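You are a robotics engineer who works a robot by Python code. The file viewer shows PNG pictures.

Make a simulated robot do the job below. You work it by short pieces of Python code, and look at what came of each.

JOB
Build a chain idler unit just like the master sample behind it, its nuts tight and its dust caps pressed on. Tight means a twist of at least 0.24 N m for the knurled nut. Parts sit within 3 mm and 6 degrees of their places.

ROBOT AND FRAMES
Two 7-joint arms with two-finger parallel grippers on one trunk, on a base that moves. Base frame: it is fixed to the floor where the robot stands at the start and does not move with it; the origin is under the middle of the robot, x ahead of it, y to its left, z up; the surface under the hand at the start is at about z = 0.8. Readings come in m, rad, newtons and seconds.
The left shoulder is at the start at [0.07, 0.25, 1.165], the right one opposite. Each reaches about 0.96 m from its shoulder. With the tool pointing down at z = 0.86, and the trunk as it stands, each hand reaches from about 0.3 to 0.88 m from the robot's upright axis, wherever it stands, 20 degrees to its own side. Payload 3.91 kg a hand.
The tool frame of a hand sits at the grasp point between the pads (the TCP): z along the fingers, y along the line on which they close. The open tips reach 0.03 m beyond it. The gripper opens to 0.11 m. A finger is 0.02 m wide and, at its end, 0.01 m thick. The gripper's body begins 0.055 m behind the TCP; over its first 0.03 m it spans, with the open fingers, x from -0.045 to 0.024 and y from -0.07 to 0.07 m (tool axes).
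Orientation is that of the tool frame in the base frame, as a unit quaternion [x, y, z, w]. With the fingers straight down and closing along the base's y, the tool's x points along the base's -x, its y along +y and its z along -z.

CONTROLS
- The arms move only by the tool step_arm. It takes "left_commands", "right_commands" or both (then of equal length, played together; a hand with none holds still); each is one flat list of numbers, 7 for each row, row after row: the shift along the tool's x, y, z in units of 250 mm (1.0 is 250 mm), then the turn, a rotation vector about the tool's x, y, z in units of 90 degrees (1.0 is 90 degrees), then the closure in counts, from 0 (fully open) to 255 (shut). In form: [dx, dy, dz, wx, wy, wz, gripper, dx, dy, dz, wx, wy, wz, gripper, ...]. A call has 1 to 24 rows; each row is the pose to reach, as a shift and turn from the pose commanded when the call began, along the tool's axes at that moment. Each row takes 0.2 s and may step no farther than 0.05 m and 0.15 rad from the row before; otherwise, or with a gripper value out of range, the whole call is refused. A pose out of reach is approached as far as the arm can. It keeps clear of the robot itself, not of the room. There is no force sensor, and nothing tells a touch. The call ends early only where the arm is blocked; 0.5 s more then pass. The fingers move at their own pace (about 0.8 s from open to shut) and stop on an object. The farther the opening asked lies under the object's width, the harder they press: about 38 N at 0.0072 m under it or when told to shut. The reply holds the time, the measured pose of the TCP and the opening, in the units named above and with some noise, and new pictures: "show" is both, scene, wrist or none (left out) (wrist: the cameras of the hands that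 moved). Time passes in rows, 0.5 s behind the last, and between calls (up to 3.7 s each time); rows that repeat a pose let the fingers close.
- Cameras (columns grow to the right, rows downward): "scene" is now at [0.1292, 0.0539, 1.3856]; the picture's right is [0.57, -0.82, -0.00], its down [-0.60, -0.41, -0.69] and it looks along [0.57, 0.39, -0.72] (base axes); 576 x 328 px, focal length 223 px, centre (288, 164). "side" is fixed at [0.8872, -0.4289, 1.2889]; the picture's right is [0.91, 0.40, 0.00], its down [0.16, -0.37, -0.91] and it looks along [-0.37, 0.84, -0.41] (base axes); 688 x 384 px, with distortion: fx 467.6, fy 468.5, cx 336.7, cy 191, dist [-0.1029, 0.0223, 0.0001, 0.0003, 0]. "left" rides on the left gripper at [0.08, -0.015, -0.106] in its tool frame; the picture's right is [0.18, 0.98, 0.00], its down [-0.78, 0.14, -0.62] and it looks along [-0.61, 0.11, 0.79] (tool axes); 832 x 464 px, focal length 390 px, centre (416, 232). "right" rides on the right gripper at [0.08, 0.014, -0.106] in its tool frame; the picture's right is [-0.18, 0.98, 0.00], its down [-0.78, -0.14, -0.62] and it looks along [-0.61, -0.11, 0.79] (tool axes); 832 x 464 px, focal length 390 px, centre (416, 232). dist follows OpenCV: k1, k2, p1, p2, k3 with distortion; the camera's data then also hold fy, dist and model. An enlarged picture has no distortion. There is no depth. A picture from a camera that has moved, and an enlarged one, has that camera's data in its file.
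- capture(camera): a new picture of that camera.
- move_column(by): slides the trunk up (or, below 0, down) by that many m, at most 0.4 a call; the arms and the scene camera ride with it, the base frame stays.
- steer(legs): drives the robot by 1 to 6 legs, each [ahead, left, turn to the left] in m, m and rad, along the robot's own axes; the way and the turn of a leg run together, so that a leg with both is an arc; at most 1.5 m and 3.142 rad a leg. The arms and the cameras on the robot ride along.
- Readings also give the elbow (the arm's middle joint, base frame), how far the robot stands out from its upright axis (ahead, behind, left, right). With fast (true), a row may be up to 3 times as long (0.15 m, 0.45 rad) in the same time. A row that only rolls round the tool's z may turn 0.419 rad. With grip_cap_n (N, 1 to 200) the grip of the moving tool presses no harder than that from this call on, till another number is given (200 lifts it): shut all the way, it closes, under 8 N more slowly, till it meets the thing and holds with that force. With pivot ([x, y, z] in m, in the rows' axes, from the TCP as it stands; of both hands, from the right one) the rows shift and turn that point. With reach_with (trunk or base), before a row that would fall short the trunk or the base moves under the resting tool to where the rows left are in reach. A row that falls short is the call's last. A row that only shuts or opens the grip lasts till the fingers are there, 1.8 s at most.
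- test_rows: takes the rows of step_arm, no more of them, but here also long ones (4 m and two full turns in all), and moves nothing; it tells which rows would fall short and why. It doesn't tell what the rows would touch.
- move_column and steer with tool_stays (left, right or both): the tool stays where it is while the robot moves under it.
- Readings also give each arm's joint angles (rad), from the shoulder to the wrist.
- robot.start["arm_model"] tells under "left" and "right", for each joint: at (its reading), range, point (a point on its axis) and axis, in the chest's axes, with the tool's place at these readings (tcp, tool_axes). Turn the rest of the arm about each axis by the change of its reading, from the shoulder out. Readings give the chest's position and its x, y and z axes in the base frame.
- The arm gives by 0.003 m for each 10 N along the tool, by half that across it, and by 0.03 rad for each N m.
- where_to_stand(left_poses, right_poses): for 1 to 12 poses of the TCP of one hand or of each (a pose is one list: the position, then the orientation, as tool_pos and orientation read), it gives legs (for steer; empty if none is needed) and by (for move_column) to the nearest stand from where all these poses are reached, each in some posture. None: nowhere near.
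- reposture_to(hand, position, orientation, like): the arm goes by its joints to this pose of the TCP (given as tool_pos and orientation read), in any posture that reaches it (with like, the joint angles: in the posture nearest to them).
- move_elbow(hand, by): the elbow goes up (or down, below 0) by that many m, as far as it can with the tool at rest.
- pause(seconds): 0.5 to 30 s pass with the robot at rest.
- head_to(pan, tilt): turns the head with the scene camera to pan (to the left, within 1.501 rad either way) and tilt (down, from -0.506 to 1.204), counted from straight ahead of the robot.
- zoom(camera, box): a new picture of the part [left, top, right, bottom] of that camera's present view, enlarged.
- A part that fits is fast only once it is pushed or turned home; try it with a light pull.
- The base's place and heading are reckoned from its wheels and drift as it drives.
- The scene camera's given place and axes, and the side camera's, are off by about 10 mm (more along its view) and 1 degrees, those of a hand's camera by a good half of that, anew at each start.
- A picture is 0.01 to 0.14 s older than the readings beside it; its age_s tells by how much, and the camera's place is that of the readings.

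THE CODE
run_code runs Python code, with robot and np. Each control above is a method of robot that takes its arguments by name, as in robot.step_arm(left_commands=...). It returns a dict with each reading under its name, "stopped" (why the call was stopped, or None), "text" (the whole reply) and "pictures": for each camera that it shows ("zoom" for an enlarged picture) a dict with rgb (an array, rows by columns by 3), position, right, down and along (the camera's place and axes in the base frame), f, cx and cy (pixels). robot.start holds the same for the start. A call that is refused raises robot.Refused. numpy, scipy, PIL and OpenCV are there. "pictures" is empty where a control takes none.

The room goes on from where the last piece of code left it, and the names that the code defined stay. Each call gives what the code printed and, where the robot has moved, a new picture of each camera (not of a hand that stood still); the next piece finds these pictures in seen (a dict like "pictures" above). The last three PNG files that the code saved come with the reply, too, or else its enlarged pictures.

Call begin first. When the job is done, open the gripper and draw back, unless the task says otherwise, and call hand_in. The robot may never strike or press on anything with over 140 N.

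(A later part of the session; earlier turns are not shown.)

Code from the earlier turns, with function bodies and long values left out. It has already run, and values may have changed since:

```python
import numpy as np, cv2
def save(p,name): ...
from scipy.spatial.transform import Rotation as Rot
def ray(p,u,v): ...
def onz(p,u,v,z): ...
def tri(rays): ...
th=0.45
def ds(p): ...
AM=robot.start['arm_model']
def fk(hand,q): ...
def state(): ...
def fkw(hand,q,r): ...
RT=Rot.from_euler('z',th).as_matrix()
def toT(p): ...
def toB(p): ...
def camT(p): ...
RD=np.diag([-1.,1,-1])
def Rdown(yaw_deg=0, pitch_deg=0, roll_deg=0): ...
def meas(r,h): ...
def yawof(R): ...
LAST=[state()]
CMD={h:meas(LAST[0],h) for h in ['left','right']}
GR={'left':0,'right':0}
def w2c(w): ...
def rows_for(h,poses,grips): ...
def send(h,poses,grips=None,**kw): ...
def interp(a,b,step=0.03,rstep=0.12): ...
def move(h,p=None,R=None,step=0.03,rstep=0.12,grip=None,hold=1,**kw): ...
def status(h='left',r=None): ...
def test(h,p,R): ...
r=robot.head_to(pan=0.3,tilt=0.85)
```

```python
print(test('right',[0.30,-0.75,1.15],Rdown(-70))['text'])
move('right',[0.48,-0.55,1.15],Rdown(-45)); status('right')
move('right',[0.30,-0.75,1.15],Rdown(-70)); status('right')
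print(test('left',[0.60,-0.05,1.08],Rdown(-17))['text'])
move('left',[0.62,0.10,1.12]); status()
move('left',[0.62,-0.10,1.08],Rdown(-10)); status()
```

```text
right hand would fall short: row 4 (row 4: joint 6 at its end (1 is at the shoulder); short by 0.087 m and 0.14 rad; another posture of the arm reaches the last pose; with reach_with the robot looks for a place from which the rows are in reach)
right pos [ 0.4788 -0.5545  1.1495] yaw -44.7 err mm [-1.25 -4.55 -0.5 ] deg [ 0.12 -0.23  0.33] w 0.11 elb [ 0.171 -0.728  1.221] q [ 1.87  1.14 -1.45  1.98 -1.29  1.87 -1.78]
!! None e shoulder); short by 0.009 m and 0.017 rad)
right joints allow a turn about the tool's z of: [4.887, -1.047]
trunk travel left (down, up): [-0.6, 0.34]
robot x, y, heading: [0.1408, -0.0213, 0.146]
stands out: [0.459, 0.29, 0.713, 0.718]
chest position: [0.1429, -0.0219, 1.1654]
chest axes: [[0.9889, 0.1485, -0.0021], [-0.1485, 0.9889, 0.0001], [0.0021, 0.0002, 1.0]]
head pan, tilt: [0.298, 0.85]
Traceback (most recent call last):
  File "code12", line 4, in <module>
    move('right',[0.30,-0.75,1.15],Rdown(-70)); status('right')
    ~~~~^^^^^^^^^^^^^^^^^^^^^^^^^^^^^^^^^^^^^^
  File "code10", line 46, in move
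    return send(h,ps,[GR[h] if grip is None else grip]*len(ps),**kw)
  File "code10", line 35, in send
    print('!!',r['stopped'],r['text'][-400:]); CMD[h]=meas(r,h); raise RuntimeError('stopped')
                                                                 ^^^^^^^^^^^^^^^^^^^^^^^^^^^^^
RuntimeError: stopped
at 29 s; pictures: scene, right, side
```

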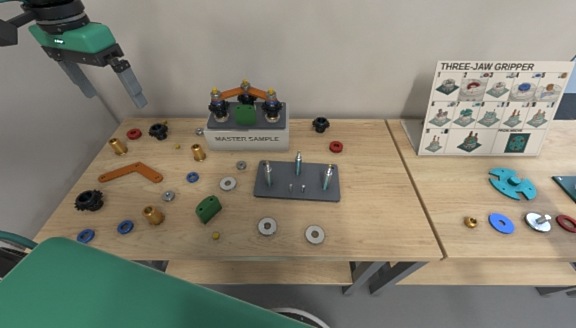

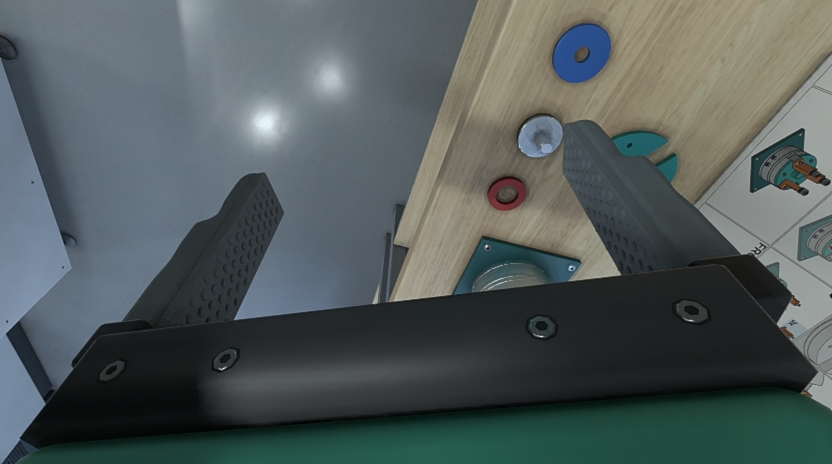

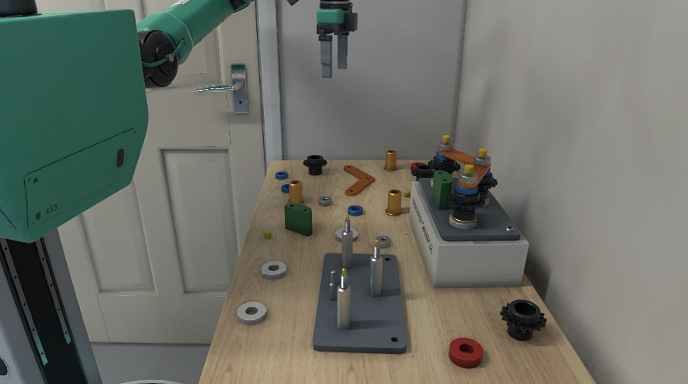

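```python
LAST[0]=state(); status('right')
print(test('left',[0.60,-0.10,1.08],Rdown(-10))['text'])
move('left',[0.62,0.10,1.12]); status()
move('left',[0.62,-0.10,1.08],Rdown(-10)); status()
LAST[0]=state(); status(); print(LAST[0]['text'])
```

```text
right pos [ 0.3458 -0.7011  1.1488] yaw -63.7 err mm [-0.05  0.36  0.3 ] deg [0. 0. 0.] w 0.11 elb [ 0.011 -0.729  1.175] q [ 1.85  1.57 -1.37  1.96 -1.37  2.01 -1.89]
every row is in reach
left pos [0.6201 0.1009 1.1191] yaw -17.3 err mm [ 0.13  0.91 -0.9 ] deg [ 0.11 -0.04 -0.  ] w 0.1101 elb [0.436 0.414 1.397] q [-0.29  2.21  0.46  2.19  2.14 -1.3   0.78]
left pos [ 0.6189 -0.0986  1.081 ] yaw -9.7 err mm [-1.08  1.37  1.  ] deg [0.36 0.   0.32] w 0.1101 elb [0.576 0.253 1.382] q [-0.86  2.56  1.02  2.03  2.06 -1.25  1.33]
left pos [ 0.6205 -0.0996  1.0817] yaw -9.7 err mm [0.54 0.37 1.7 ] deg [0.36 0.   0.32] w 0.1101 elb [0.576 0.253 1.382] q [-0.86  2.56  1.02  2.03  2.06 -1.25  1.33]
t: 34.1
left_tool_pos: [0.6021, 0.1802, 1.0817]
left_orientation: [-0.14, 0.99, 0.003, -0.001]
left_grip_width: 0.1101
left_joint angles: [-0.862, 2.56, 1.023, 2.028, 2.063, -1.246, 1.332]
left_elbow: [0.4086, 0.4789, 1.3819]
right_tool_pos: [0.615, -0.4816, 1.1478]
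right_orientation: [0.325, 0.946, 0.0, 0.002]
right_grip_width: 0.11
right_joint angles: [1.855, 1.567, -1.365, 1.969, -1.372, 2.012, -1.885]
right_elbow: [0.3276, -0.6519, 1.1754]
trunk travel left (down, up): [-0.601, 0.339]
robot x, y, heading: [0.1408, -0.0213, 0.146]
stands out: [0.537, 0.29, 0.535, 0.719]
chest position: [0.1447, -0.0213, 1.1663]
chest axes: [[0.9889, 0.1484, -0.0028], [-0.1484, 0.9889, 0.0011], [0.0029, -0.0007, 1.0]]
head pan, tilt: [0.298, 0.85]
at 34 s; pictures: scene, left, side
```

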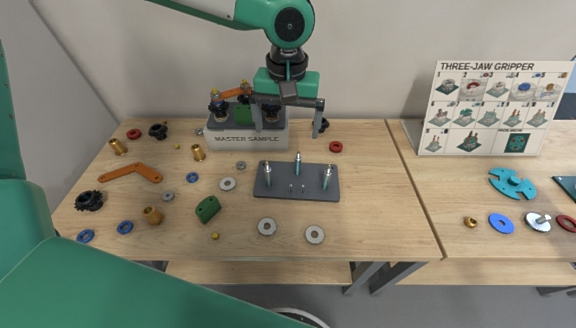

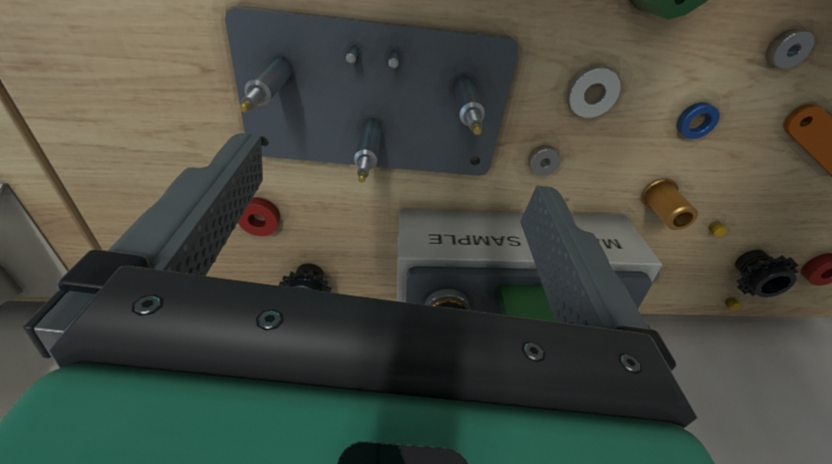

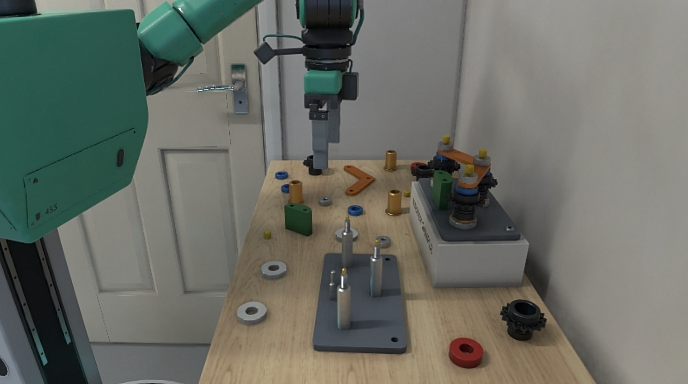

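```python
from scipy.optimize import least_squares
RNG=np.array(AM['left']['range'])
def fkT(q,dz=0,r=None,h='left'):
    p,R,pts=fkw(h,q,r or LAST[0]); up=np.array([0,0,dz]); return toT(p)+up,RT.T@R,pts@RT+up
def ik(p,R,q0,dz=0,wmid=0.02,h='left'):
    mid=RNG.mean(1); hw=(RNG[:,1]-RNG[:,0])/2
    def f(q):
        pp,RR,_=fkT(q,dz,h=h); return np.r_[(pp-p)*10,Rot.from_matrix(RR@R.T).as_rotvec()*3,wmid*((q-mid)/hw)**3]
    s=least_squares(f,np.clip(q0,RNG[:,0]+1e-3,RNG[:,1]-1e-3),bounds=(RNG[:,0],RNG[:,1]))
    return s.x,np.linalg.norm(s.fun[:6])
for dz in [0,0.1]:
  print('dz',dz)
  for n,p in dict(plate=[0.66,-0.13,0.90],plateHi=[0.62,-0.13,1.05],wash=[0.49,-0.2,0.83],cap2=[0.5,0.1,0.83],bl1=[0.5,0.43,0.83],cap3=[0.95,0.40,0.83],sp3=[0.915,-0.23,0.84]).items():
    for q0 in ([1.8,0.5,-1.6,1.9,-1.3,1.5,-1.5],[1.8,0.5,-1.6,1.9,1.8,-1.5,1.5]):
        q,e=ik(np.array(p),Rdown(-20),np.array(q0),dz); print(n,q.round(2),'%.3f'%e,fkT(q,dz)[2][3].round(2))
```

```text
dz 0
plate [ 1.58  0.6  -1.78  1.88 -1.63  1.37 -1.9 ] 0.000 [0.65 0.23 1.17]
plate [ 1.53  0.6  -1.72  1.88  1.49 -1.41  1.24] 0.000 [0.65 0.24 1.15]
plateHi [ 1.91  0.6  -1.77  1.99 -1.32  1.46 -1.84] 0.000 [0.63 0.24 1.28]
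plateHi [ 1.88  0.6  -1.74  1.99  1.81 -1.48  1.3 ] 0.000 [0.63 0.24 1.27]
wash [ 1.44  0.31 -1.87  2.05 -1.84  1.33 -1.39] 0.000 [0.65 0.12 1.11]
wash [ 1.38  0.32 -1.8   2.05  1.27 -1.4   1.73] 0.000 [0.65 0.13 1.09]
cap2 [ 0.97  1.28 -1.52  2.49 -2.09  1.4  -1.94] 0.000 [0.48 0.46 1.09]
cap2 [ 0.9   1.28 -1.43  2.49  1.05 -1.42  1.19] 0.000 [0.47 0.46 1.09]
bl1 [ 0.18  2.09 -1.23  2.14 -1.57  0.47 -3.  ] 0.044 [0.34 0.48 1.35]
bl1 [ 0.46  2.06 -1.38  2.13  1.55 -0.62  0.09] 0.000 [0.3  0.5  1.32]
cap3 [ 1.51  1.1  -1.92  1.08 -1.57  1.13 -3.  ] 0.888 [0.55 0.41 1.15]
cap3 [ 1.22  0.88 -1.23  0.5   1.41 -1.41 -0.45] 0.000 [0.59 0.34 1.08]
sp3 [ 1.39 -0.02 -1.6   0.37 -1.61  1.39 -2.79] 0.001 [ 0.62 -0.01  1.1 ]
sp3 [ 1.35 -0.03 -1.37  0.37  1.3  -1.44  0.35] 0.001 [ 0.62 -0.01  1.08]
dz 0.1
plate [ 1.37  0.57 -1.78  1.79 -1.82  1.3  -1.92] 0.000 [0.64 0.23 1.19]
plate [ 1.29  0.58 -1.67  1.79  1.28 -1.37  1.2 ] 0.000 [0.63 0.23 1.17]
plateHi [ 1.69  0.6  -1.79  2.   -1.54  1.39 -1.8 ] 0.000 [0.64 0.23 1.31]
plateHi [ 1.66  0.6  -1.75  2.    1.58 -1.42  1.34] 0.000 [0.64 0.24 1.29]
wash [ 1.2   0.31 -1.88  1.91 -2.06  1.31 -1.46] 0.000 [0.63 0.13 1.12]
wash [ 1.09  0.33 -1.76  1.91  1.02 -1.42  1.62] 0.000 [0.62 0.14 1.09]
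cap2 [ 0.73  1.19 -1.52  2.31 -2.32  1.27 -1.95] 0.000 [0.47 0.45 1.14]
cap2 [ 0.57  1.18 -1.35  2.31  0.81 -1.31  1.14] 0.000 [0.46 0.45 1.13]
bl1 [-0.62  2.01 -0.78  1.99 -2.03  0.13 -2.42] 0.000 [0.47 0.46 1.39]
bl1 [ 0.08  1.85 -1.23  1.99  1.32 -0.42  0.33] 0.000 [0.37 0.51 1.36]
cap3 [ 1.33  1.02 -1.92  0.98 -1.57  0.96 -3.  ] 0.944 [0.56 0.39 1.21]
cap3 [ 1.12  0.66 -0.84  0.11  1.09 -1.26 -0.66] 0.089 [0.61 0.27 1.14]
sp3 [ 1.26 -0.14 -1.54  0.11 -1.68  1.24 -2.92] 0.148 [ 0.59 -0.05  1.15]
sp3 [ 1.24 -0.15 -1.17  0.11  1.09 -1.26  0.21] 0.148 [ 0.59 -0.05  1.15]
at 34 s; pictures: none, as the robot has not moved
```

```python
move('left',[0.60,0.22,1.13],Rdown(-17)); status()
p=np.array([0.60,0.22,1.13]); R=Rdown(-17)
q0=np.array(LAST[0]['left_joint angles'])
q,e=ik(p,R,np.array([1.9,1.2,-1.7,2.2,1.8,-1.4,0.8]),wmid=0.005); print(q,e,fkT(q)[2][3])
for a in np.linspace(0,1,9):
    pp,RR,pts=fkT(q0+(q-q0)*a); print(pp.round(3),RR[:,2].round(2),pts[3].round(3))
```

```text
left pos [0.5985 0.2198 1.1309] yaw -17.0 err mm [-1.53 -0.24  0.9 ] deg [ 0.06 -0.15  0.05] w 0.1101 elb [0.403 0.51  1.194] q [-0.42  1.62  0.88  2.22  1.9  -1.91  0.74]
[ 1.7832  1.5237 -1.3066  2.2007  1.8765 -1.9432  0.7413] 1.1772381329319966e-05 [0.4096 0.5053 1.1797]
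[0.594 0.22  1.132] [ 0.    0.01 -1.  ] [0.4   0.508 1.195]
[0.593 0.226 1.132] [ 0.  0. -1.] [0.394 0.511 1.192]
[0.593 0.23  1.13 ] [-0.   -0.01 -1.  ] [0.391 0.512 1.187]
[0.593 0.232 1.128] [-0.   -0.02 -1.  ] [0.39  0.513 1.182]
[0.594 0.231 1.126] [-0.01 -0.02 -1.  ] [0.392 0.512 1.177]
[0.595 0.229 1.125] [-0.01 -0.03 -1.  ] [0.395 0.511 1.174]
[0.597 0.226 1.126] [-0.01 -0.02 -1.  ] [0.4   0.509 1.173]
[0.598 0.222 1.127] [-0.   -0.02 -1.  ] [0.405 0.507 1.175]
[0.6  0.22 1.13] [ 0.  0. -1.] [0.41  0.505 1.18 ]
at 37 s; pictures: scene, left, side
```

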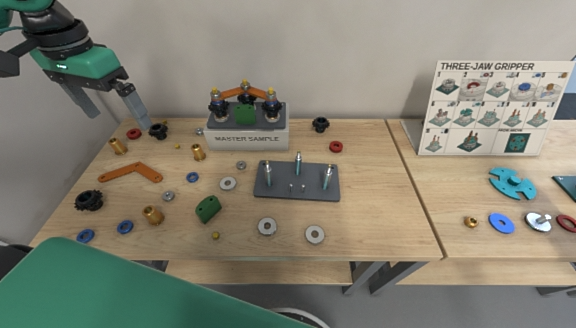

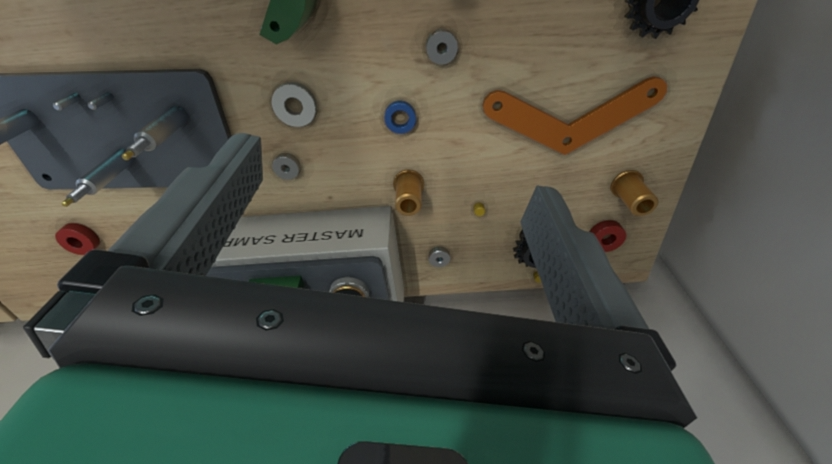

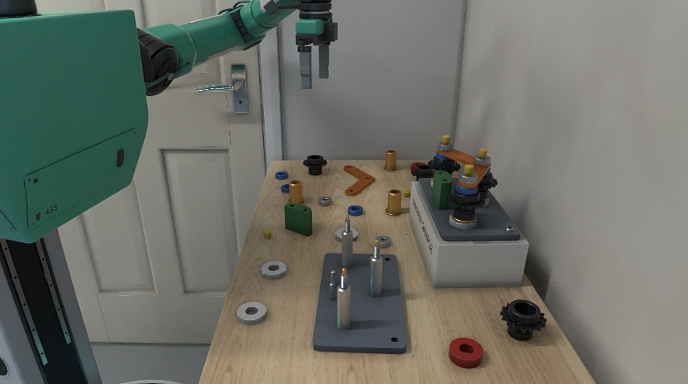

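```python
def repost(h,p,R,like):
    r=robot.reposture_to(hand=h,position=[float(x) for x in toB(p)],orientation=[float(x) for x in Rot.from_matrix(RT@R).as_quat()],like=[float(x) for x in like])
    LAST[0]=r; CMD[h]=(np.array(p,float),R)
    if r['stopped']: print(r['text']); CMD[h]=meas(r,h); raise RuntimeError
    return r
repost('left',p,R,q); status()
move('left',[0.62,0.10,1.10]); status()
move('left',[0.62,-0.10,1.06],Rdown(-10)); status()
```

```text
left pos [0.6011 0.2194 1.1309] yaw -17.1 err mm [ 1.07 -0.6   0.9 ] deg [-0.17  0.19 -0.06] w 0.1101 elb [0.414 0.508 1.181] q [-1.14  1.62  1.63  2.2   1.89 -1.94  0.74]
left pos [0.6203 0.1007 1.1003] yaw -17.1 err mm [0.27 0.73 0.3 ] deg [-0.13  0.3  -0.06] w 0.1101 elb [0.487 0.451 1.269] q [-0.8   1.95  1.09  2.2   1.93 -1.61  0.96]
left pos [ 0.6184 -0.1006  1.0589] yaw -9.8 err mm [-1.59 -0.6  -1.1 ] deg [ 0.11 -0.04  0.2 ] w 0.1101 elb [0.587 0.257 1.358] q [-0.93  2.54  1.06  2.04  2.   -1.26  1.37]
at 46 s; pictures: scene, left, side
```

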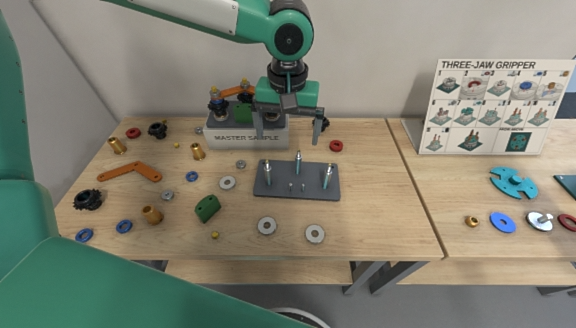

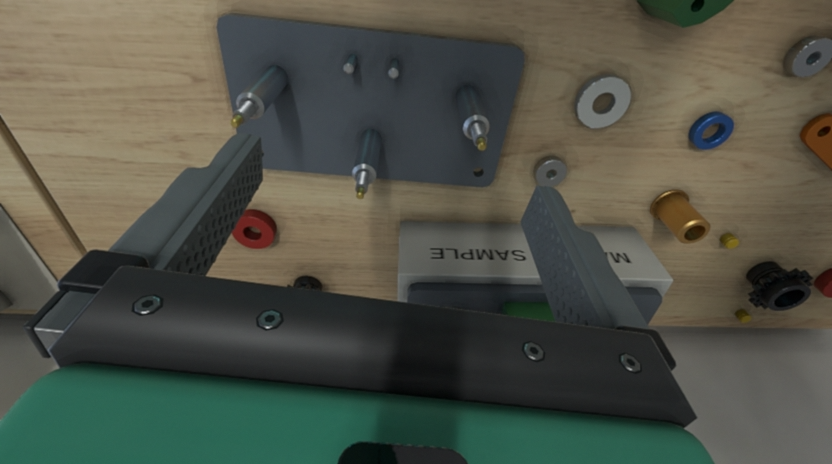

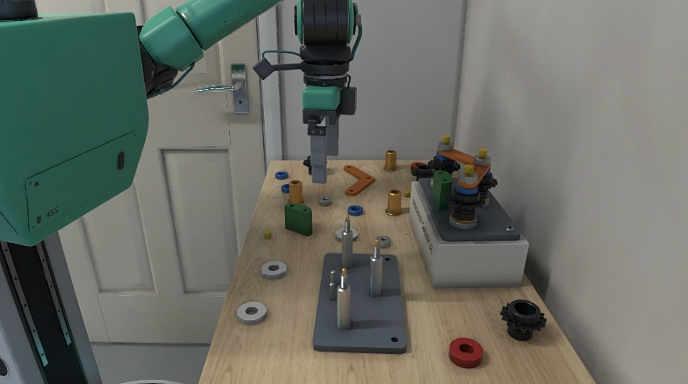

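```python
move('left',[0.60,0.20,1.10],Rdown(-17)); status()
p=np.array([0.64,0.08,1.10]); R=Rdown(-17)
q0=np.array(LAST[0]['left_joint angles'])
q,e=ik(p,R,np.array([1.9,1.0,-1.7,2.1,1.8,-1.4,1.0]),wmid=0.005); print(q,e,fkT(q)[2][3])
for a in np.linspace(0,1,9):
    pp,RR,pts=fkT(q0+(q-q0)*a); print(pp.round(3),RR[:,2].round(2),pts[3].round(3))
```

```text
left pos [0.5997 0.2016 1.1018] yaw -16.8 err mm [-0.3   1.62  1.8 ] deg [-0.15 -0.06  0.16] w 0.1101 elb [0.41  0.507 1.194] q [-0.55  1.65  0.94  2.25  1.87 -1.83  0.78]
[ 2.0212  1.1477 -1.7157  2.1318  1.8706 -1.6971  0.9944] 5.6608654697831695e-06 [0.5205 0.4268 1.2375]
[0.596 0.202 1.104] [ 0. -0. -1.] [0.407 0.505 1.194]
[0.597 0.211 1.093] [-0.01 -0.07 -1.  ] [0.394 0.511 1.173]
[0.601 0.206 1.081] [-0.03 -0.14 -0.99] [0.395 0.511 1.148]
[0.607 0.187 1.071] [-0.06 -0.2  -0.98] [0.41  0.504 1.127]
[0.614 0.159 1.066] [-0.08 -0.24 -0.97] [0.436 0.491 1.116]
[0.621 0.128 1.067] [-0.09 -0.24 -0.97] [0.467 0.474 1.122]
[0.626 0.099 1.074] [-0.09 -0.19 -0.98] [0.496 0.456 1.145]
[0.632 0.082 1.085] [-0.06 -0.11 -0.99] [0.516 0.439 1.185]
[0.64 0.08 1.1 ] [-0.  0. -1.] [0.52  0.427 1.237]
at 49 s; pictures: scene, left, side
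```

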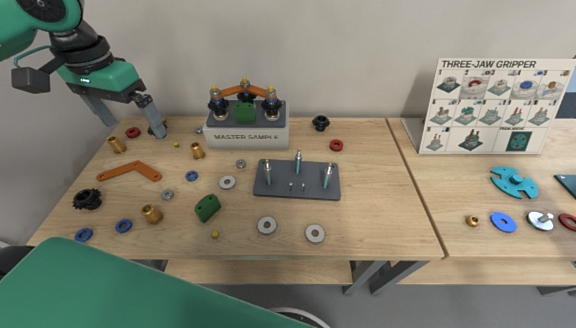

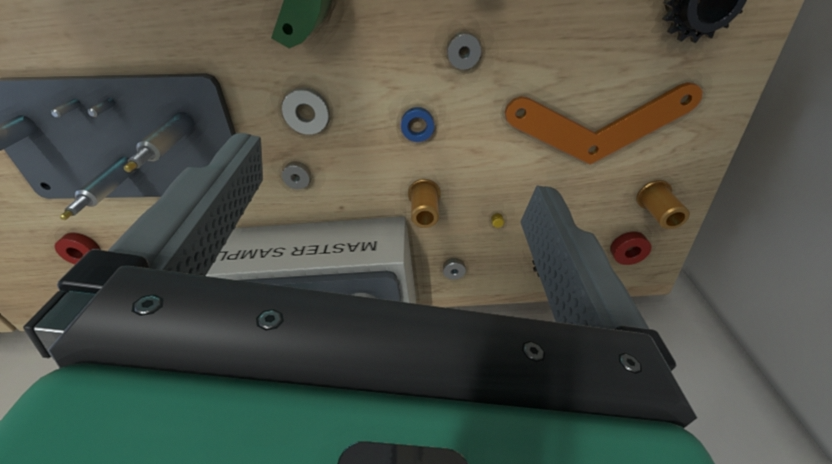

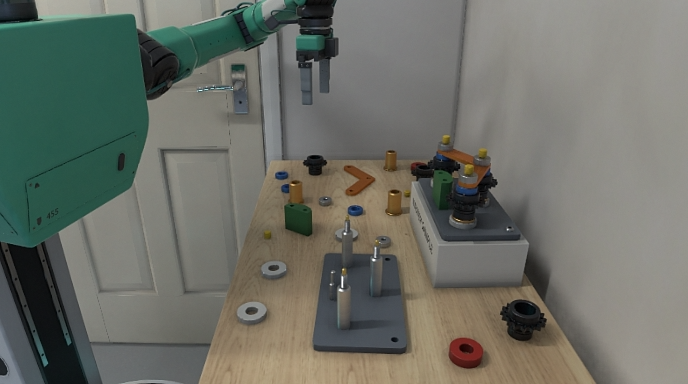

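```python
repost('left',p,R,q); status()
move('left',[0.62,-0.10,1.06],Rdown(-10)); status()
```

```text
left pos [0.6405 0.0795 1.1006] yaw -17.0 err mm [ 0.55 -0.5   0.6 ] deg [-0.28  0.23  0.05] w 0.1101 elb [0.48  0.416 1.328] q [-0.54  2.13  0.77  2.12  2.06 -1.44  0.88]
left pos [ 0.62   -0.1019  1.0599] yaw -10.0 err mm [-0.01 -1.92 -0.1 ] deg [ 0.43  0.22 -0.04] w 0.1101 elb [0.571 0.248 1.362] q [-0.83  2.58  1.    2.02  2.09 -1.23  1.31]
at 58 s; pictures: scene, left, side
```

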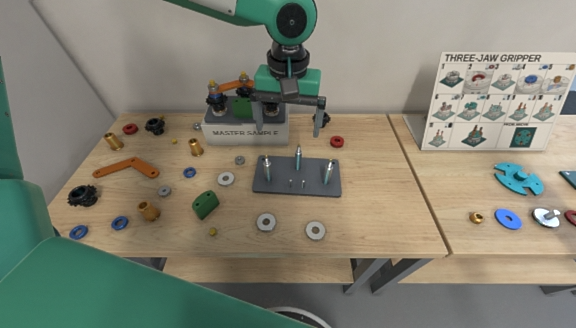

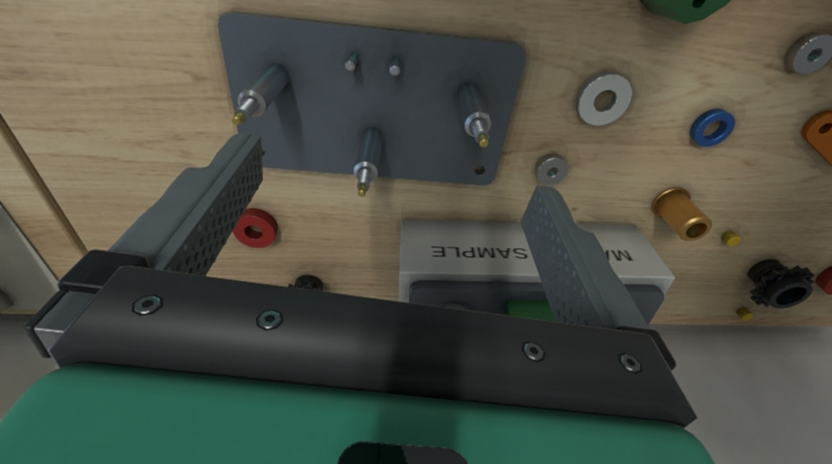

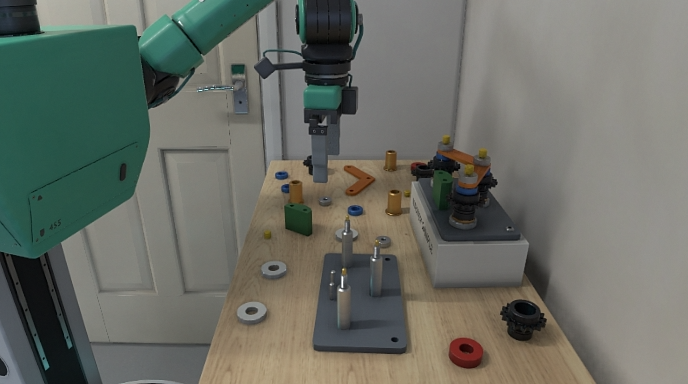

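```python
def column(by):
    r0=state(); r=robot.move_column(by=by); LAST[0]=r
    for h in CMD: CMD[h]=(CMD[h][0]+np.array([0,0,r['chest position'][2]-r0['chest position'][2]]),CMD[h][1])
    print('chest z',r['chest position'][2],r['stopped']); return r
print(LAST[0]['chest position'])
column(0.14); status()
move('left',[0.60,0.22,1.17],Rdown(-17)); status()
def elbow(h,by):
    r=robot.move_elbow(hand=h,by=by); LAST[0]=r; status(h); 
    if r['stopped']: print(r['text'])
elbow('left',-0.12)
```

```text
[0.1452, -0.0227, 1.1414]
chest z 1.299 None
left pos [ 0.6205 -0.1011  1.2002] yaw -10.0 err mm [  0.51  -1.06 -17.4 ] deg [ 0.43  0.22 -0.04] w 0.1101 elb [0.579 0.248 1.515] q [-0.87  2.58  0.99  2.04  2.05 -1.21  1.33]
left pos [0.601  0.2206 1.1517] yaw -16.7 err mm [  0.96   0.56 -18.3 ] deg [-0.13  0.3   0.28] w 0.1101 elb [0.38  0.519 1.281] q [-0.59  1.51  0.76  2.3   1.65 -1.73  0.7 ]
left pos [0.6011 0.2199 1.1512] yaw -16.7 err mm [  1.11  -0.07 -18.8 ] deg [-0.28  0.23  0.28] w 0.1101 elb [0.402 0.495 1.189] q [ 0.09  1.27  0.22  2.3   1.55 -2.    0.71]
at 65 s; pictures: scene, right, left, side
```

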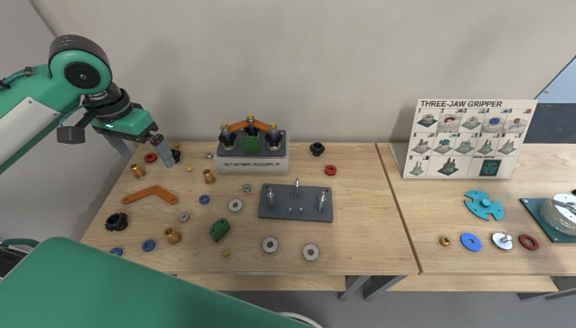

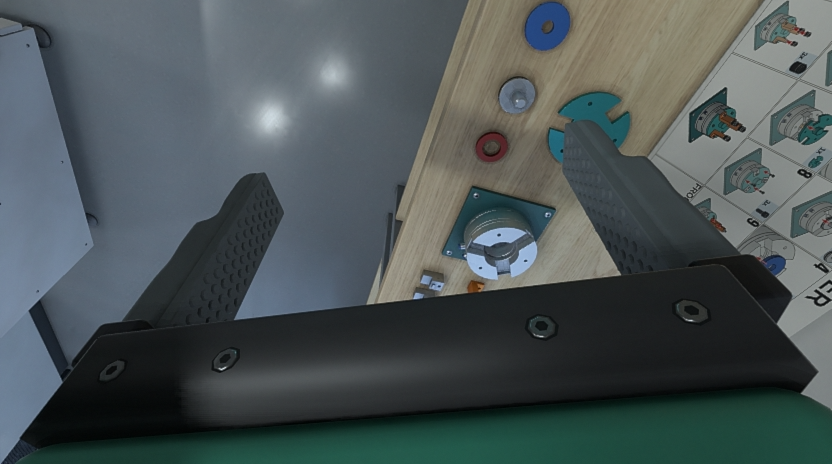

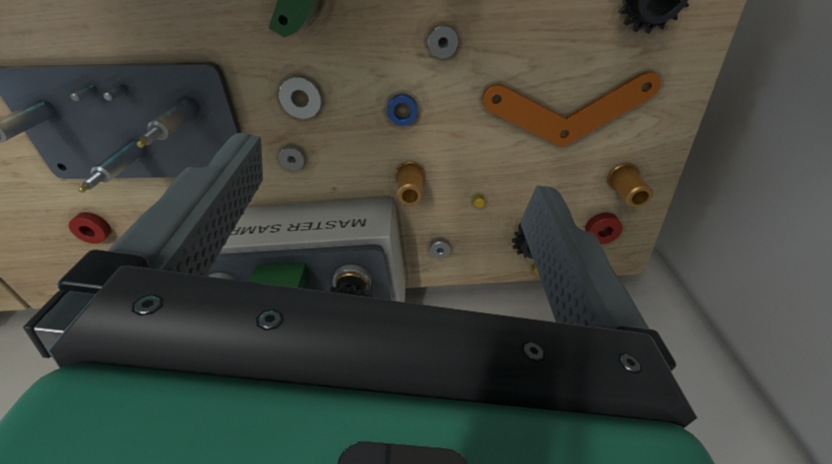

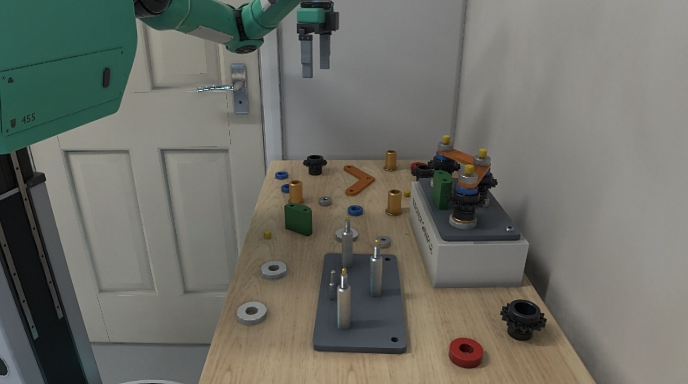

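```python
def column(by):
    r=robot.move_column(by=by); LAST[0]=r
    for h in CMD: CMD[h]=(CMD[h][0]+np.array([0,0,by]),CMD[h][1])
    print('chest z',r['chest position'][2],r['stopped']); return r
for h in CMD: CMD[h]=(CMD[h][0]-np.array([0,0,0.0178]),CMD[h][1])
move('left',[0.63,0.10,1.08]); status()
move('left',[0.62,-0.10,1.04],Rdown(-10)); status()
print(LAST[0]['chest position'])
```

```text
left pos [0.6298 0.0999 1.079 ] yaw -17.1 err mm [-0.24 -0.08 -1.  ] deg [-0.02  0.26 -0.06] w 0.1101 elb [0.495 0.434 1.179] q [ 0.78  1.13 -0.74  2.24  1.38 -1.83  0.96]
left pos [ 0.6185 -0.0989  1.0412] yaw -10.2 err mm [-1.53  1.14  1.2 ] deg [ 0.11  0.33 -0.15] w 0.1101 elb [0.612 0.265 1.164] q [ 1.13  0.65 -1.24  2.05  1.29 -1.77  1.44]
[0.1449, -0.0212, 1.2977]
at 69 s; pictures: scene, left, side
```

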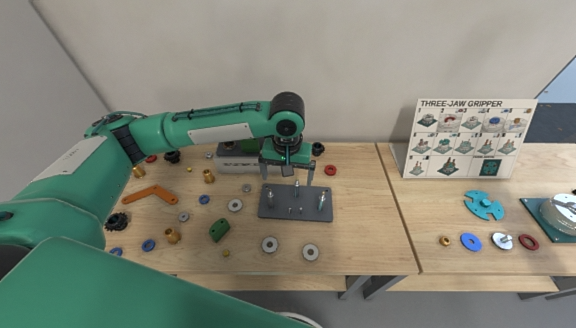

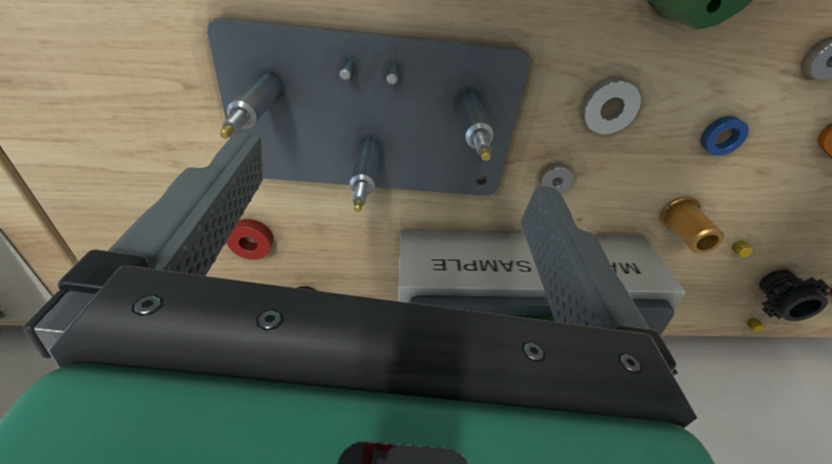

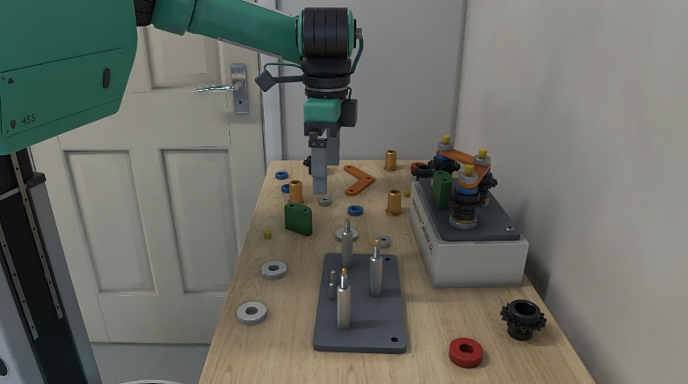

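```python
def zoom(cam,box):
    return camT(robot.zoom(camera=cam,box=[float(b) for b in box])['pictures']['zoom'])
def cap(cam): return camT(robot.capture(camera=cam)['pictures'][cam])
def settle(t=1.0): LAST[0]=robot.pause(seconds=t); return LAST[0]
VIEWS=[]
def snap(t=1.0):
    r=settle(t); v=dict(full=cap('left'),tiles=[zoom('left',[0,0,416,232]),zoom('left',[416,0,832,232])],tool=meas(r,'left'),cmd=CMD['left'],q=r['left_joint angles'])
    VIEWS.append(v); return v
v=snap()
for k in v['tiles']+[v['full']]: print({a:b for a,b in k.items() if a!='rgb'},k['rgb'].shape)
poses=[([0.62,-0.13,1.00],0,0),([0.56,-0.13,1.00],0,0),([0.58,-0.2,1.02],30,0),([0.62,-0.2,1.02],60,0),([0.62,-0.12,1.02],-30,0),([0.63,-0.10,1.02],-60,0),([0.63,-0.12,1.03],-90,0),([0.63,-0.16,1.04],-130,0),([0.58,-0.16,1.04],-170,0)]
for p,y,pt in poses:
    move('left',p,Rdown(y,pt)); snap(); status()
```

```text
{'position': array([ 0.5386, -0.0988,  1.1474]), 'right': array([-0.0001,  1.    ,  0.0019]), 'down': array([ 0.7896, -0.001 ,  0.6136]), 'along': array([ 0.6136,  0.0016, -0.7896]), 'f': 780.8, 'cx': 832.0, 'cy': 464.0, 'age_s': 0.038} (464, 832, 3)
{'position': array([ 0.5386, -0.0988,  1.1474]), 'right': array([-0.0001,  1.    ,  0.0019]), 'down': array([ 0.7896, -0.001 ,  0.6136]), 'along': array([ 0.6136,  0.0016, -0.7896]), 'f': 780.8, 'cx': 0.0, 'cy': 464.0, 'age_s': 0.038} (464, 832, 3)
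{'position': array([ 0.5386, -0.0988,  1.1474]), 'right': array([-0.0001,  1.    ,  0.0019]), 'down': array([ 0.7896, -0.001 ,  0.6136]), 'along': array([ 0.6136,  0.0016, -0.7896]), 'f': 390.4, 'cx': 416.0, 'cy': 232.0, 'age_s': 0.038} (464, 832, 3)
left pos [ 0.6188 -0.1294  1.0005] yaw -0.1 err mm [-1.2   0.56  0.5 ] deg [ 0.09 -0.14 -0.13] w 0.1101 elb [0.611 0.237 1.143] q [ 1.08  0.58 -1.29  1.98  1.19 -1.73  1.61]
left pos [ 0.5586 -0.1298  1.0002] yaw -0.1 err mm [-1.35  0.18  0.2 ] deg [ 0.09 -0.14 -0.13] w 0.1101 elb [0.606 0.233 1.126] q [ 1.04  0.56 -1.31  2.12  1.16 -1.77  1.76]
left pos [ 0.5797 -0.2006  1.0191] yaw 30.2 err mm [-0.35 -0.6  -0.9 ] deg [0.34 0.24 0.17] w 0.1101 elb [0.633 0.163 1.15 ] q [ 1.16  0.39 -1.35  1.93  1.24 -1.75  2.29]
left pos [ 0.6186 -0.201   1.0208] yaw 59.9 err mm [-1.43 -0.96  0.8 ] deg [ 0.29 -0.15 -0.08] w 0.1101 elb [0.627 0.168 1.149] q [ 1.14  0.4  -1.29  1.84  1.2  -1.77  2.7 ]
left pos [ 0.6204 -0.1215  1.0196] yaw -29.9 err mm [ 0.44 -1.46 -0.4 ] deg [0.   0.   0.09] w 0.1101 elb [0.626 0.251 1.191] q [ 1.23  0.62 -1.42  2.    1.3  -1.64  1.13]
left pos [ 0.631  -0.1006  1.0196] yaw -60.1 err mm [ 0.97 -0.56 -0.4 ] deg [-0.01  0.16 -0.08] w 0.1101 elb [0.625 0.271 1.207] q [ 1.26  0.68 -1.44  2.01  1.32 -1.61  0.56]
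left pos [ 0.6298 -0.1207  1.0309] yaw -90.2 err mm [-0.18 -0.66  0.9 ] deg [ 0.18 -0.29 -0.21] w 0.1101 elb [0.633 0.25  1.217] q [ 1.31  0.63 -1.48  1.99  1.35 -1.6   0.07]
left pos [ 0.6301 -0.1609  1.0407] yaw -129.8 err mm [ 0.05 -0.87  0.7 ] deg [0.2  0.16 0.25] w 0.1101 elb [0.647 0.21  1.232] q [ 1.37  0.53 -1.51  1.91  1.39 -1.59 -0.59]
left pos [ 0.5815 -0.1594  1.0392] yaw -170.1 err mm [ 1.46  0.62 -0.8 ] deg [ 0.24  0.08 -0.15] w 0.1101 elb [0.647 0.205 1.23 ] q [ 1.38  0.52 -1.55  2.03  1.39 -1.58 -1.15]
at 93 s; pictures: scene, left, side, 111_zoom.png, 115_zoom.png, 116_zoom.png
```

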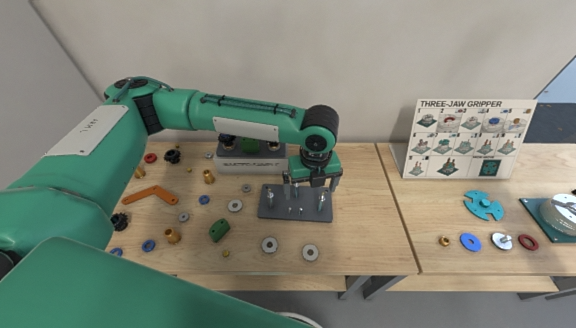

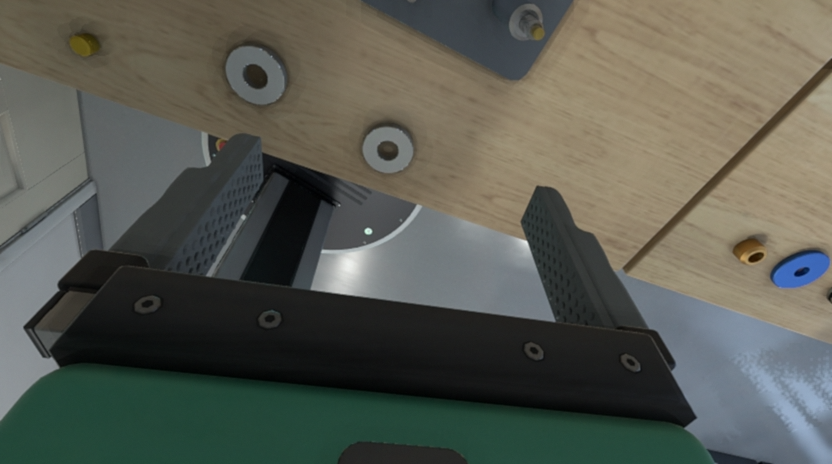

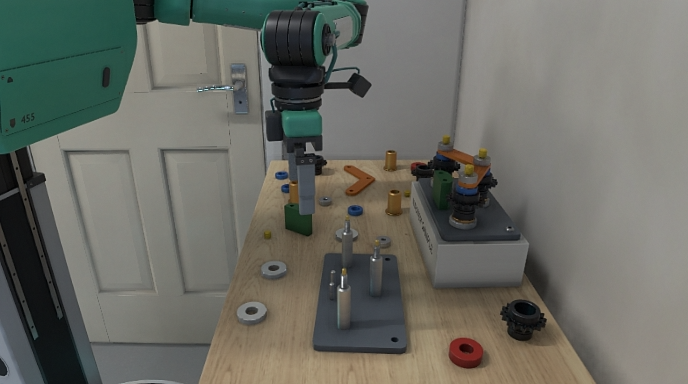

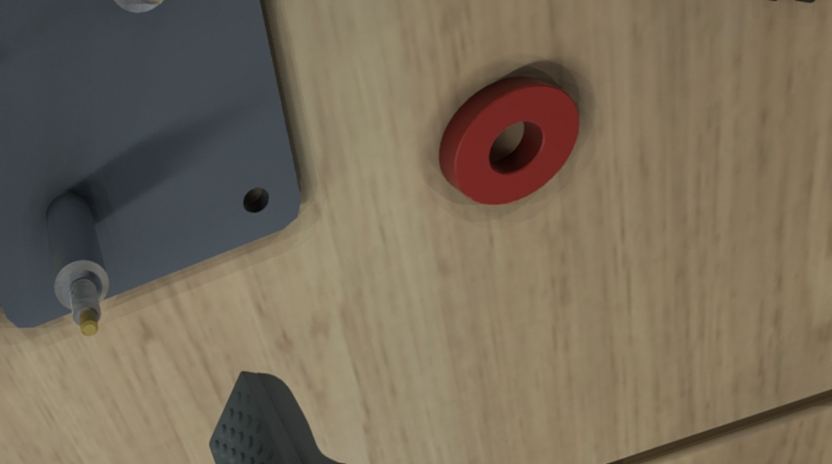

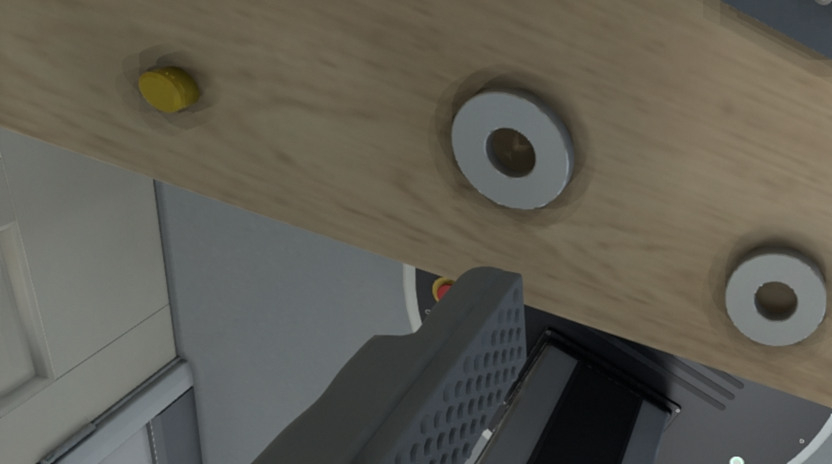

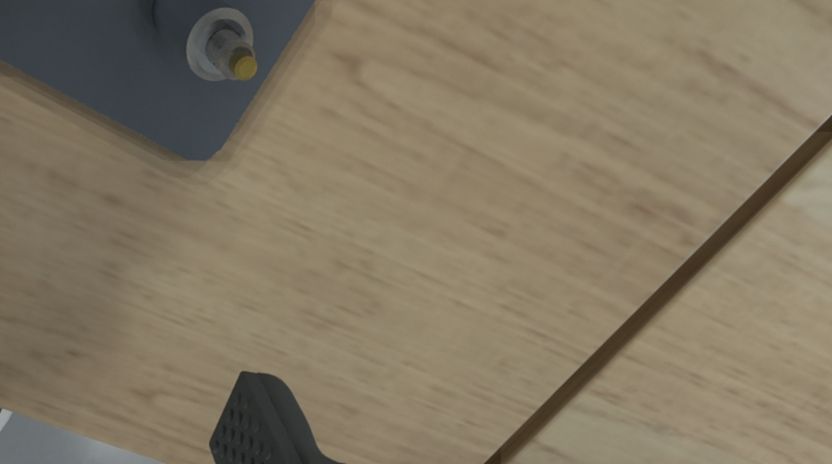

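```python
poses=[([0.66,-0.16,1.06],-150,15,0),([0.64,-0.25,1.0],-100,0,0),([0.62,-0.2,1.04],-60,20,0),([0.60,-0.2,1.02],-20,20,0),([0.58,-0.15,1.02],-10,-15,0),([0.56,-0.2,1.02],-10,0,18),([0.56,-0.15,1.02],-10,0,-18),([0.52,-0.22,0.93],0,0,0),([0.50,-0.25,0.90],-20,0,0),([0.48,-0.1,0.96],10,0,0)]
for p,y,pt,ro in poses:
    move('left',p,Rdown(y,pt,ro)); snap(); status()
save(VIEWS[-1]['full'],'a.png')
```

```text
left pos [ 0.6593 -0.1609  1.0618] yaw -150.2 err mm [-0.65 -0.91  1.8 ] deg [ 0.34  0.06 -0.08] w 0.1101 elb [0.655 0.187 1.262] q [ 1.48  0.47 -1.6   1.9   1.27 -1.7  -0.9 ]
left pos [ 0.6398 -0.2492  0.9999] yaw -100.1 err mm [-0.2  0.8 -0.1] deg [ 0.2  0.1 -0.1] w 0.1101 elb [0.644 0.12  1.187] q [ 1.28  0.3  -1.48  1.66  1.29 -1.59 -0.11]
left pos [ 0.6208 -0.198   1.0392] yaw -60.0 err mm [ 0.76  1.97 -0.8 ] deg [ 0.   -0.14 -0.06] w 0.1101 elb [0.655 0.12  1.258] q [ 1.46  0.3  -1.63  1.63  1.65 -1.77  0.61]
left pos [ 0.6014 -0.1997  1.0204] yaw -19.7 err mm [1.42 0.32 0.4 ] deg [ 0.26 -0.03  0.23] w 0.1101 elb [0.653 0.149 1.228] q [ 1.38  0.38 -1.59  1.68  1.72 -1.61  1.26]
left pos [ 0.5794 -0.1513  1.0195] yaw -10.1 err mm [-0.62 -1.27 -0.5 ] deg [ 0.18  0.1  -0.11] w 0.1101 elb [0.65  0.205 1.253] q [ 1.44  0.52 -1.73  2.16  1.1  -1.51  1.81]
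left pos [ 0.5609 -0.2014  1.0192] yaw -9.8 err mm [ 0.92 -1.44 -0.8 ] deg [ 0.05 -0.17  0.19] w 0.1101 elb [0.641 0.221 1.216] q [ 1.32  0.56 -1.58  2.07  1.28 -1.23  1.66]
left pos [ 0.5598 -0.1519  1.0208] yaw -10.1 err mm [-0.24 -1.9   0.8 ] deg [ 0.11 -0.08 -0.07] w 0.1101 elb [0.658 0.14  1.27 ] q [ 1.51  0.36 -1.76  1.98  1.49 -1.71  1.76]
left pos [ 0.5193 -0.2204  0.9304] yaw 0.1 err mm [-0.68 -0.43  0.4 ] deg [-0.09  0.14  0.09] w 0.1101 elb [0.642 0.126 1.189] q [ 1.29  0.3  -1.77  1.92  1.22 -1.4   1.98]
left pos [ 0.5007 -0.2504  0.9003] yaw -19.7 err mm [ 0.72 -0.43  0.3 ] deg [-0.23  0.34  0.29] w 0.1101 elb [0.639 0.087 1.178] q [ 1.26  0.21 -1.82  1.84  1.19 -1.36  1.67]
left pos [ 0.4802 -0.1003  0.9597] yaw 10.0 err mm [ 0.2  -0.25 -0.3 ] deg [ 0.02  0.11 -0.04] w 0.1101 elb [0.636 0.235 1.198] q [ 1.29  0.58 -1.78  2.3   1.15 -1.46  2.24]
at 119 s; pictures: scene, left, side, a.png
```

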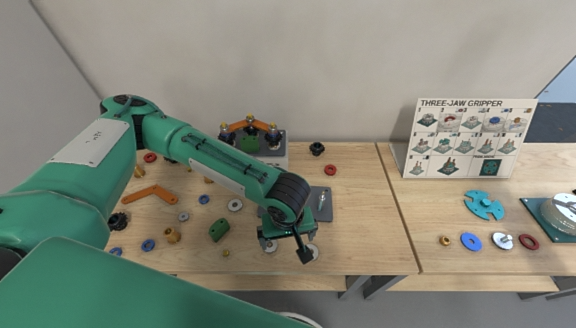

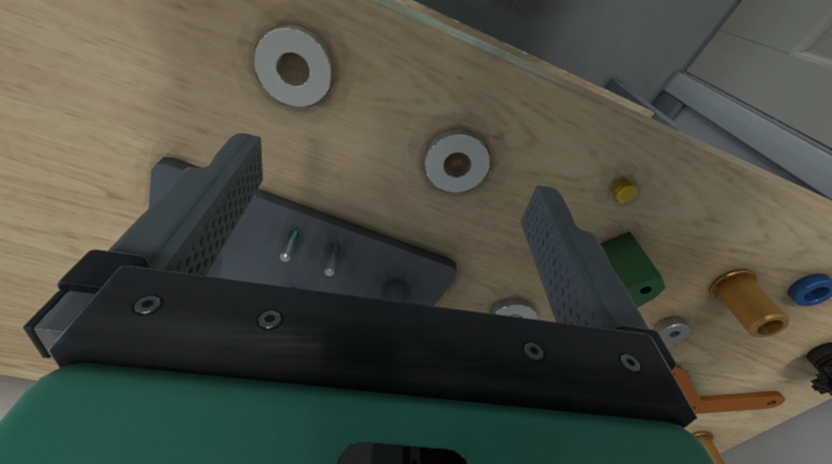

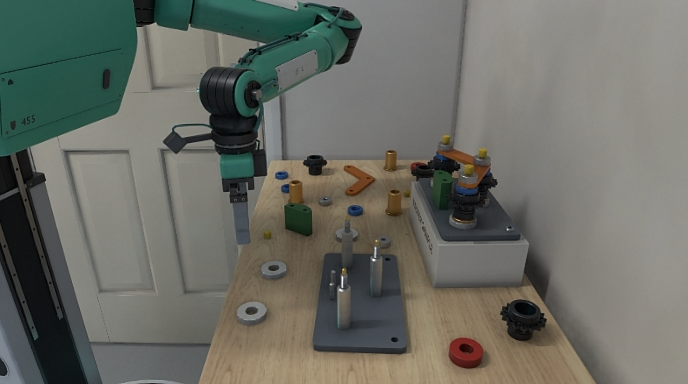

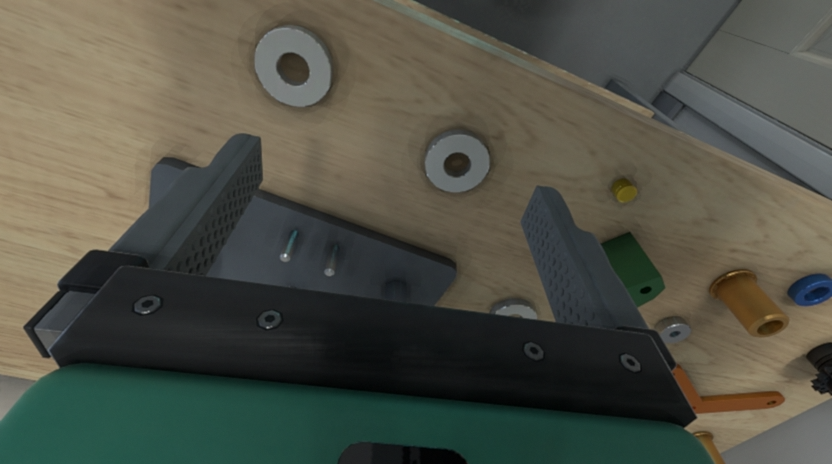

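```python
def camR(p): 
    M=np.array([p['right'],p['down'],p['along']]).T; U,_,Vt=np.linalg.svd(M); return U@Vt
Rs=[];ts=[]
for v in VIEWS:
    p,R=v['tool']; Rs.append(R.T@camR(v['full'])); ts.append(R.T@(v['full']['position']-p))
RN=Rot.from_matrix(Rs).mean().as_matrix(); tN=np.mean(ts,0); print(RN.T,tN,np.std(ts,0))
def tool_from_cam(p):
    R=camR(p)@RN.T; return p['position']-R@tN,R
for v in VIEWS:
    im=np.hstack([t['rgb'] for t in v['tiles']]); v['big']=im
    v['T']=tool_from_cam(v['full'])
F2=780.8
def ortho(img,K,C,Rc,z,d0,d1,s0,s1,res):
    dd=np.arange(d0,d1,res); ss=np.arange(s0,s1,res)
    D,S=np.meshgrid(dd,ss,indexing='ij')
    X=(np.stack([D,S,np.full_like(D,z)],-1)-C)@Rc
    w=np.maximum(X[...,2],1e-3)
    u=(K[0]*X[...,0]/w+K[1]-0.5).astype(np.float32); vv=(K[0]*X[...,1]/w+K[2]-0.5).astype(np.float32)
    return cv2.remap(img,u,vv,cv2.INTER_LINEAR,borderValue=0)
res=0.0005; G=(0.44,0.97,-0.46,0.2)
sift=cv2.SIFT_create(contrastThreshold=0.02,edgeThreshold=15)
for v in VIEWS:
    C=v['full']['position'];Rc=camR(v['full'])
    o=ortho(v['big'],(F2,832,464),C,Rc,0.8,*G,res)
    hsv=cv2.cvtColor(o,cv2.COLOR_RGB2HSV)
    m=((hsv[...,0]>10)&(hsv[...,0]<25)&(hsv[...,1]>45)&(hsv[...,1]<130)&(hsv[...,2]>70)).astype(np.uint8)
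    m=cv2.erode(m,np.ones((21,21),np.uint8))
    g=cv2.cvtColor(o,cv2.COLOR_RGB2GRAY).astype(np.float32)
    hp=cv2.GaussianBlur(g,(0,0),1.0)/(cv2.GaussianBlur(g,(0,0),8)+1)
    v['hp']=hp; v['m']=m
save(np.clip((VIEWS[1]['hp']-1)*1200+128,0,255).astype(np.uint8)*VIEWS[1]['m'],'a.png')
save(np.clip((VIEWS[6]['hp']-1)*1200+128,0,255).astype(np.uint8)*VIEWS[6]['m'],'b.png')
```

```text
[[ 0.1786  0.9839 -0.0004]
 [-0.7755  0.1406 -0.6155]
 [-0.6056  0.1102  0.7881]] [ 0.0797 -0.014  -0.1057] [0.0011 0.0009 0.0011]
at 119 s; pictures: a.png, b.png
```

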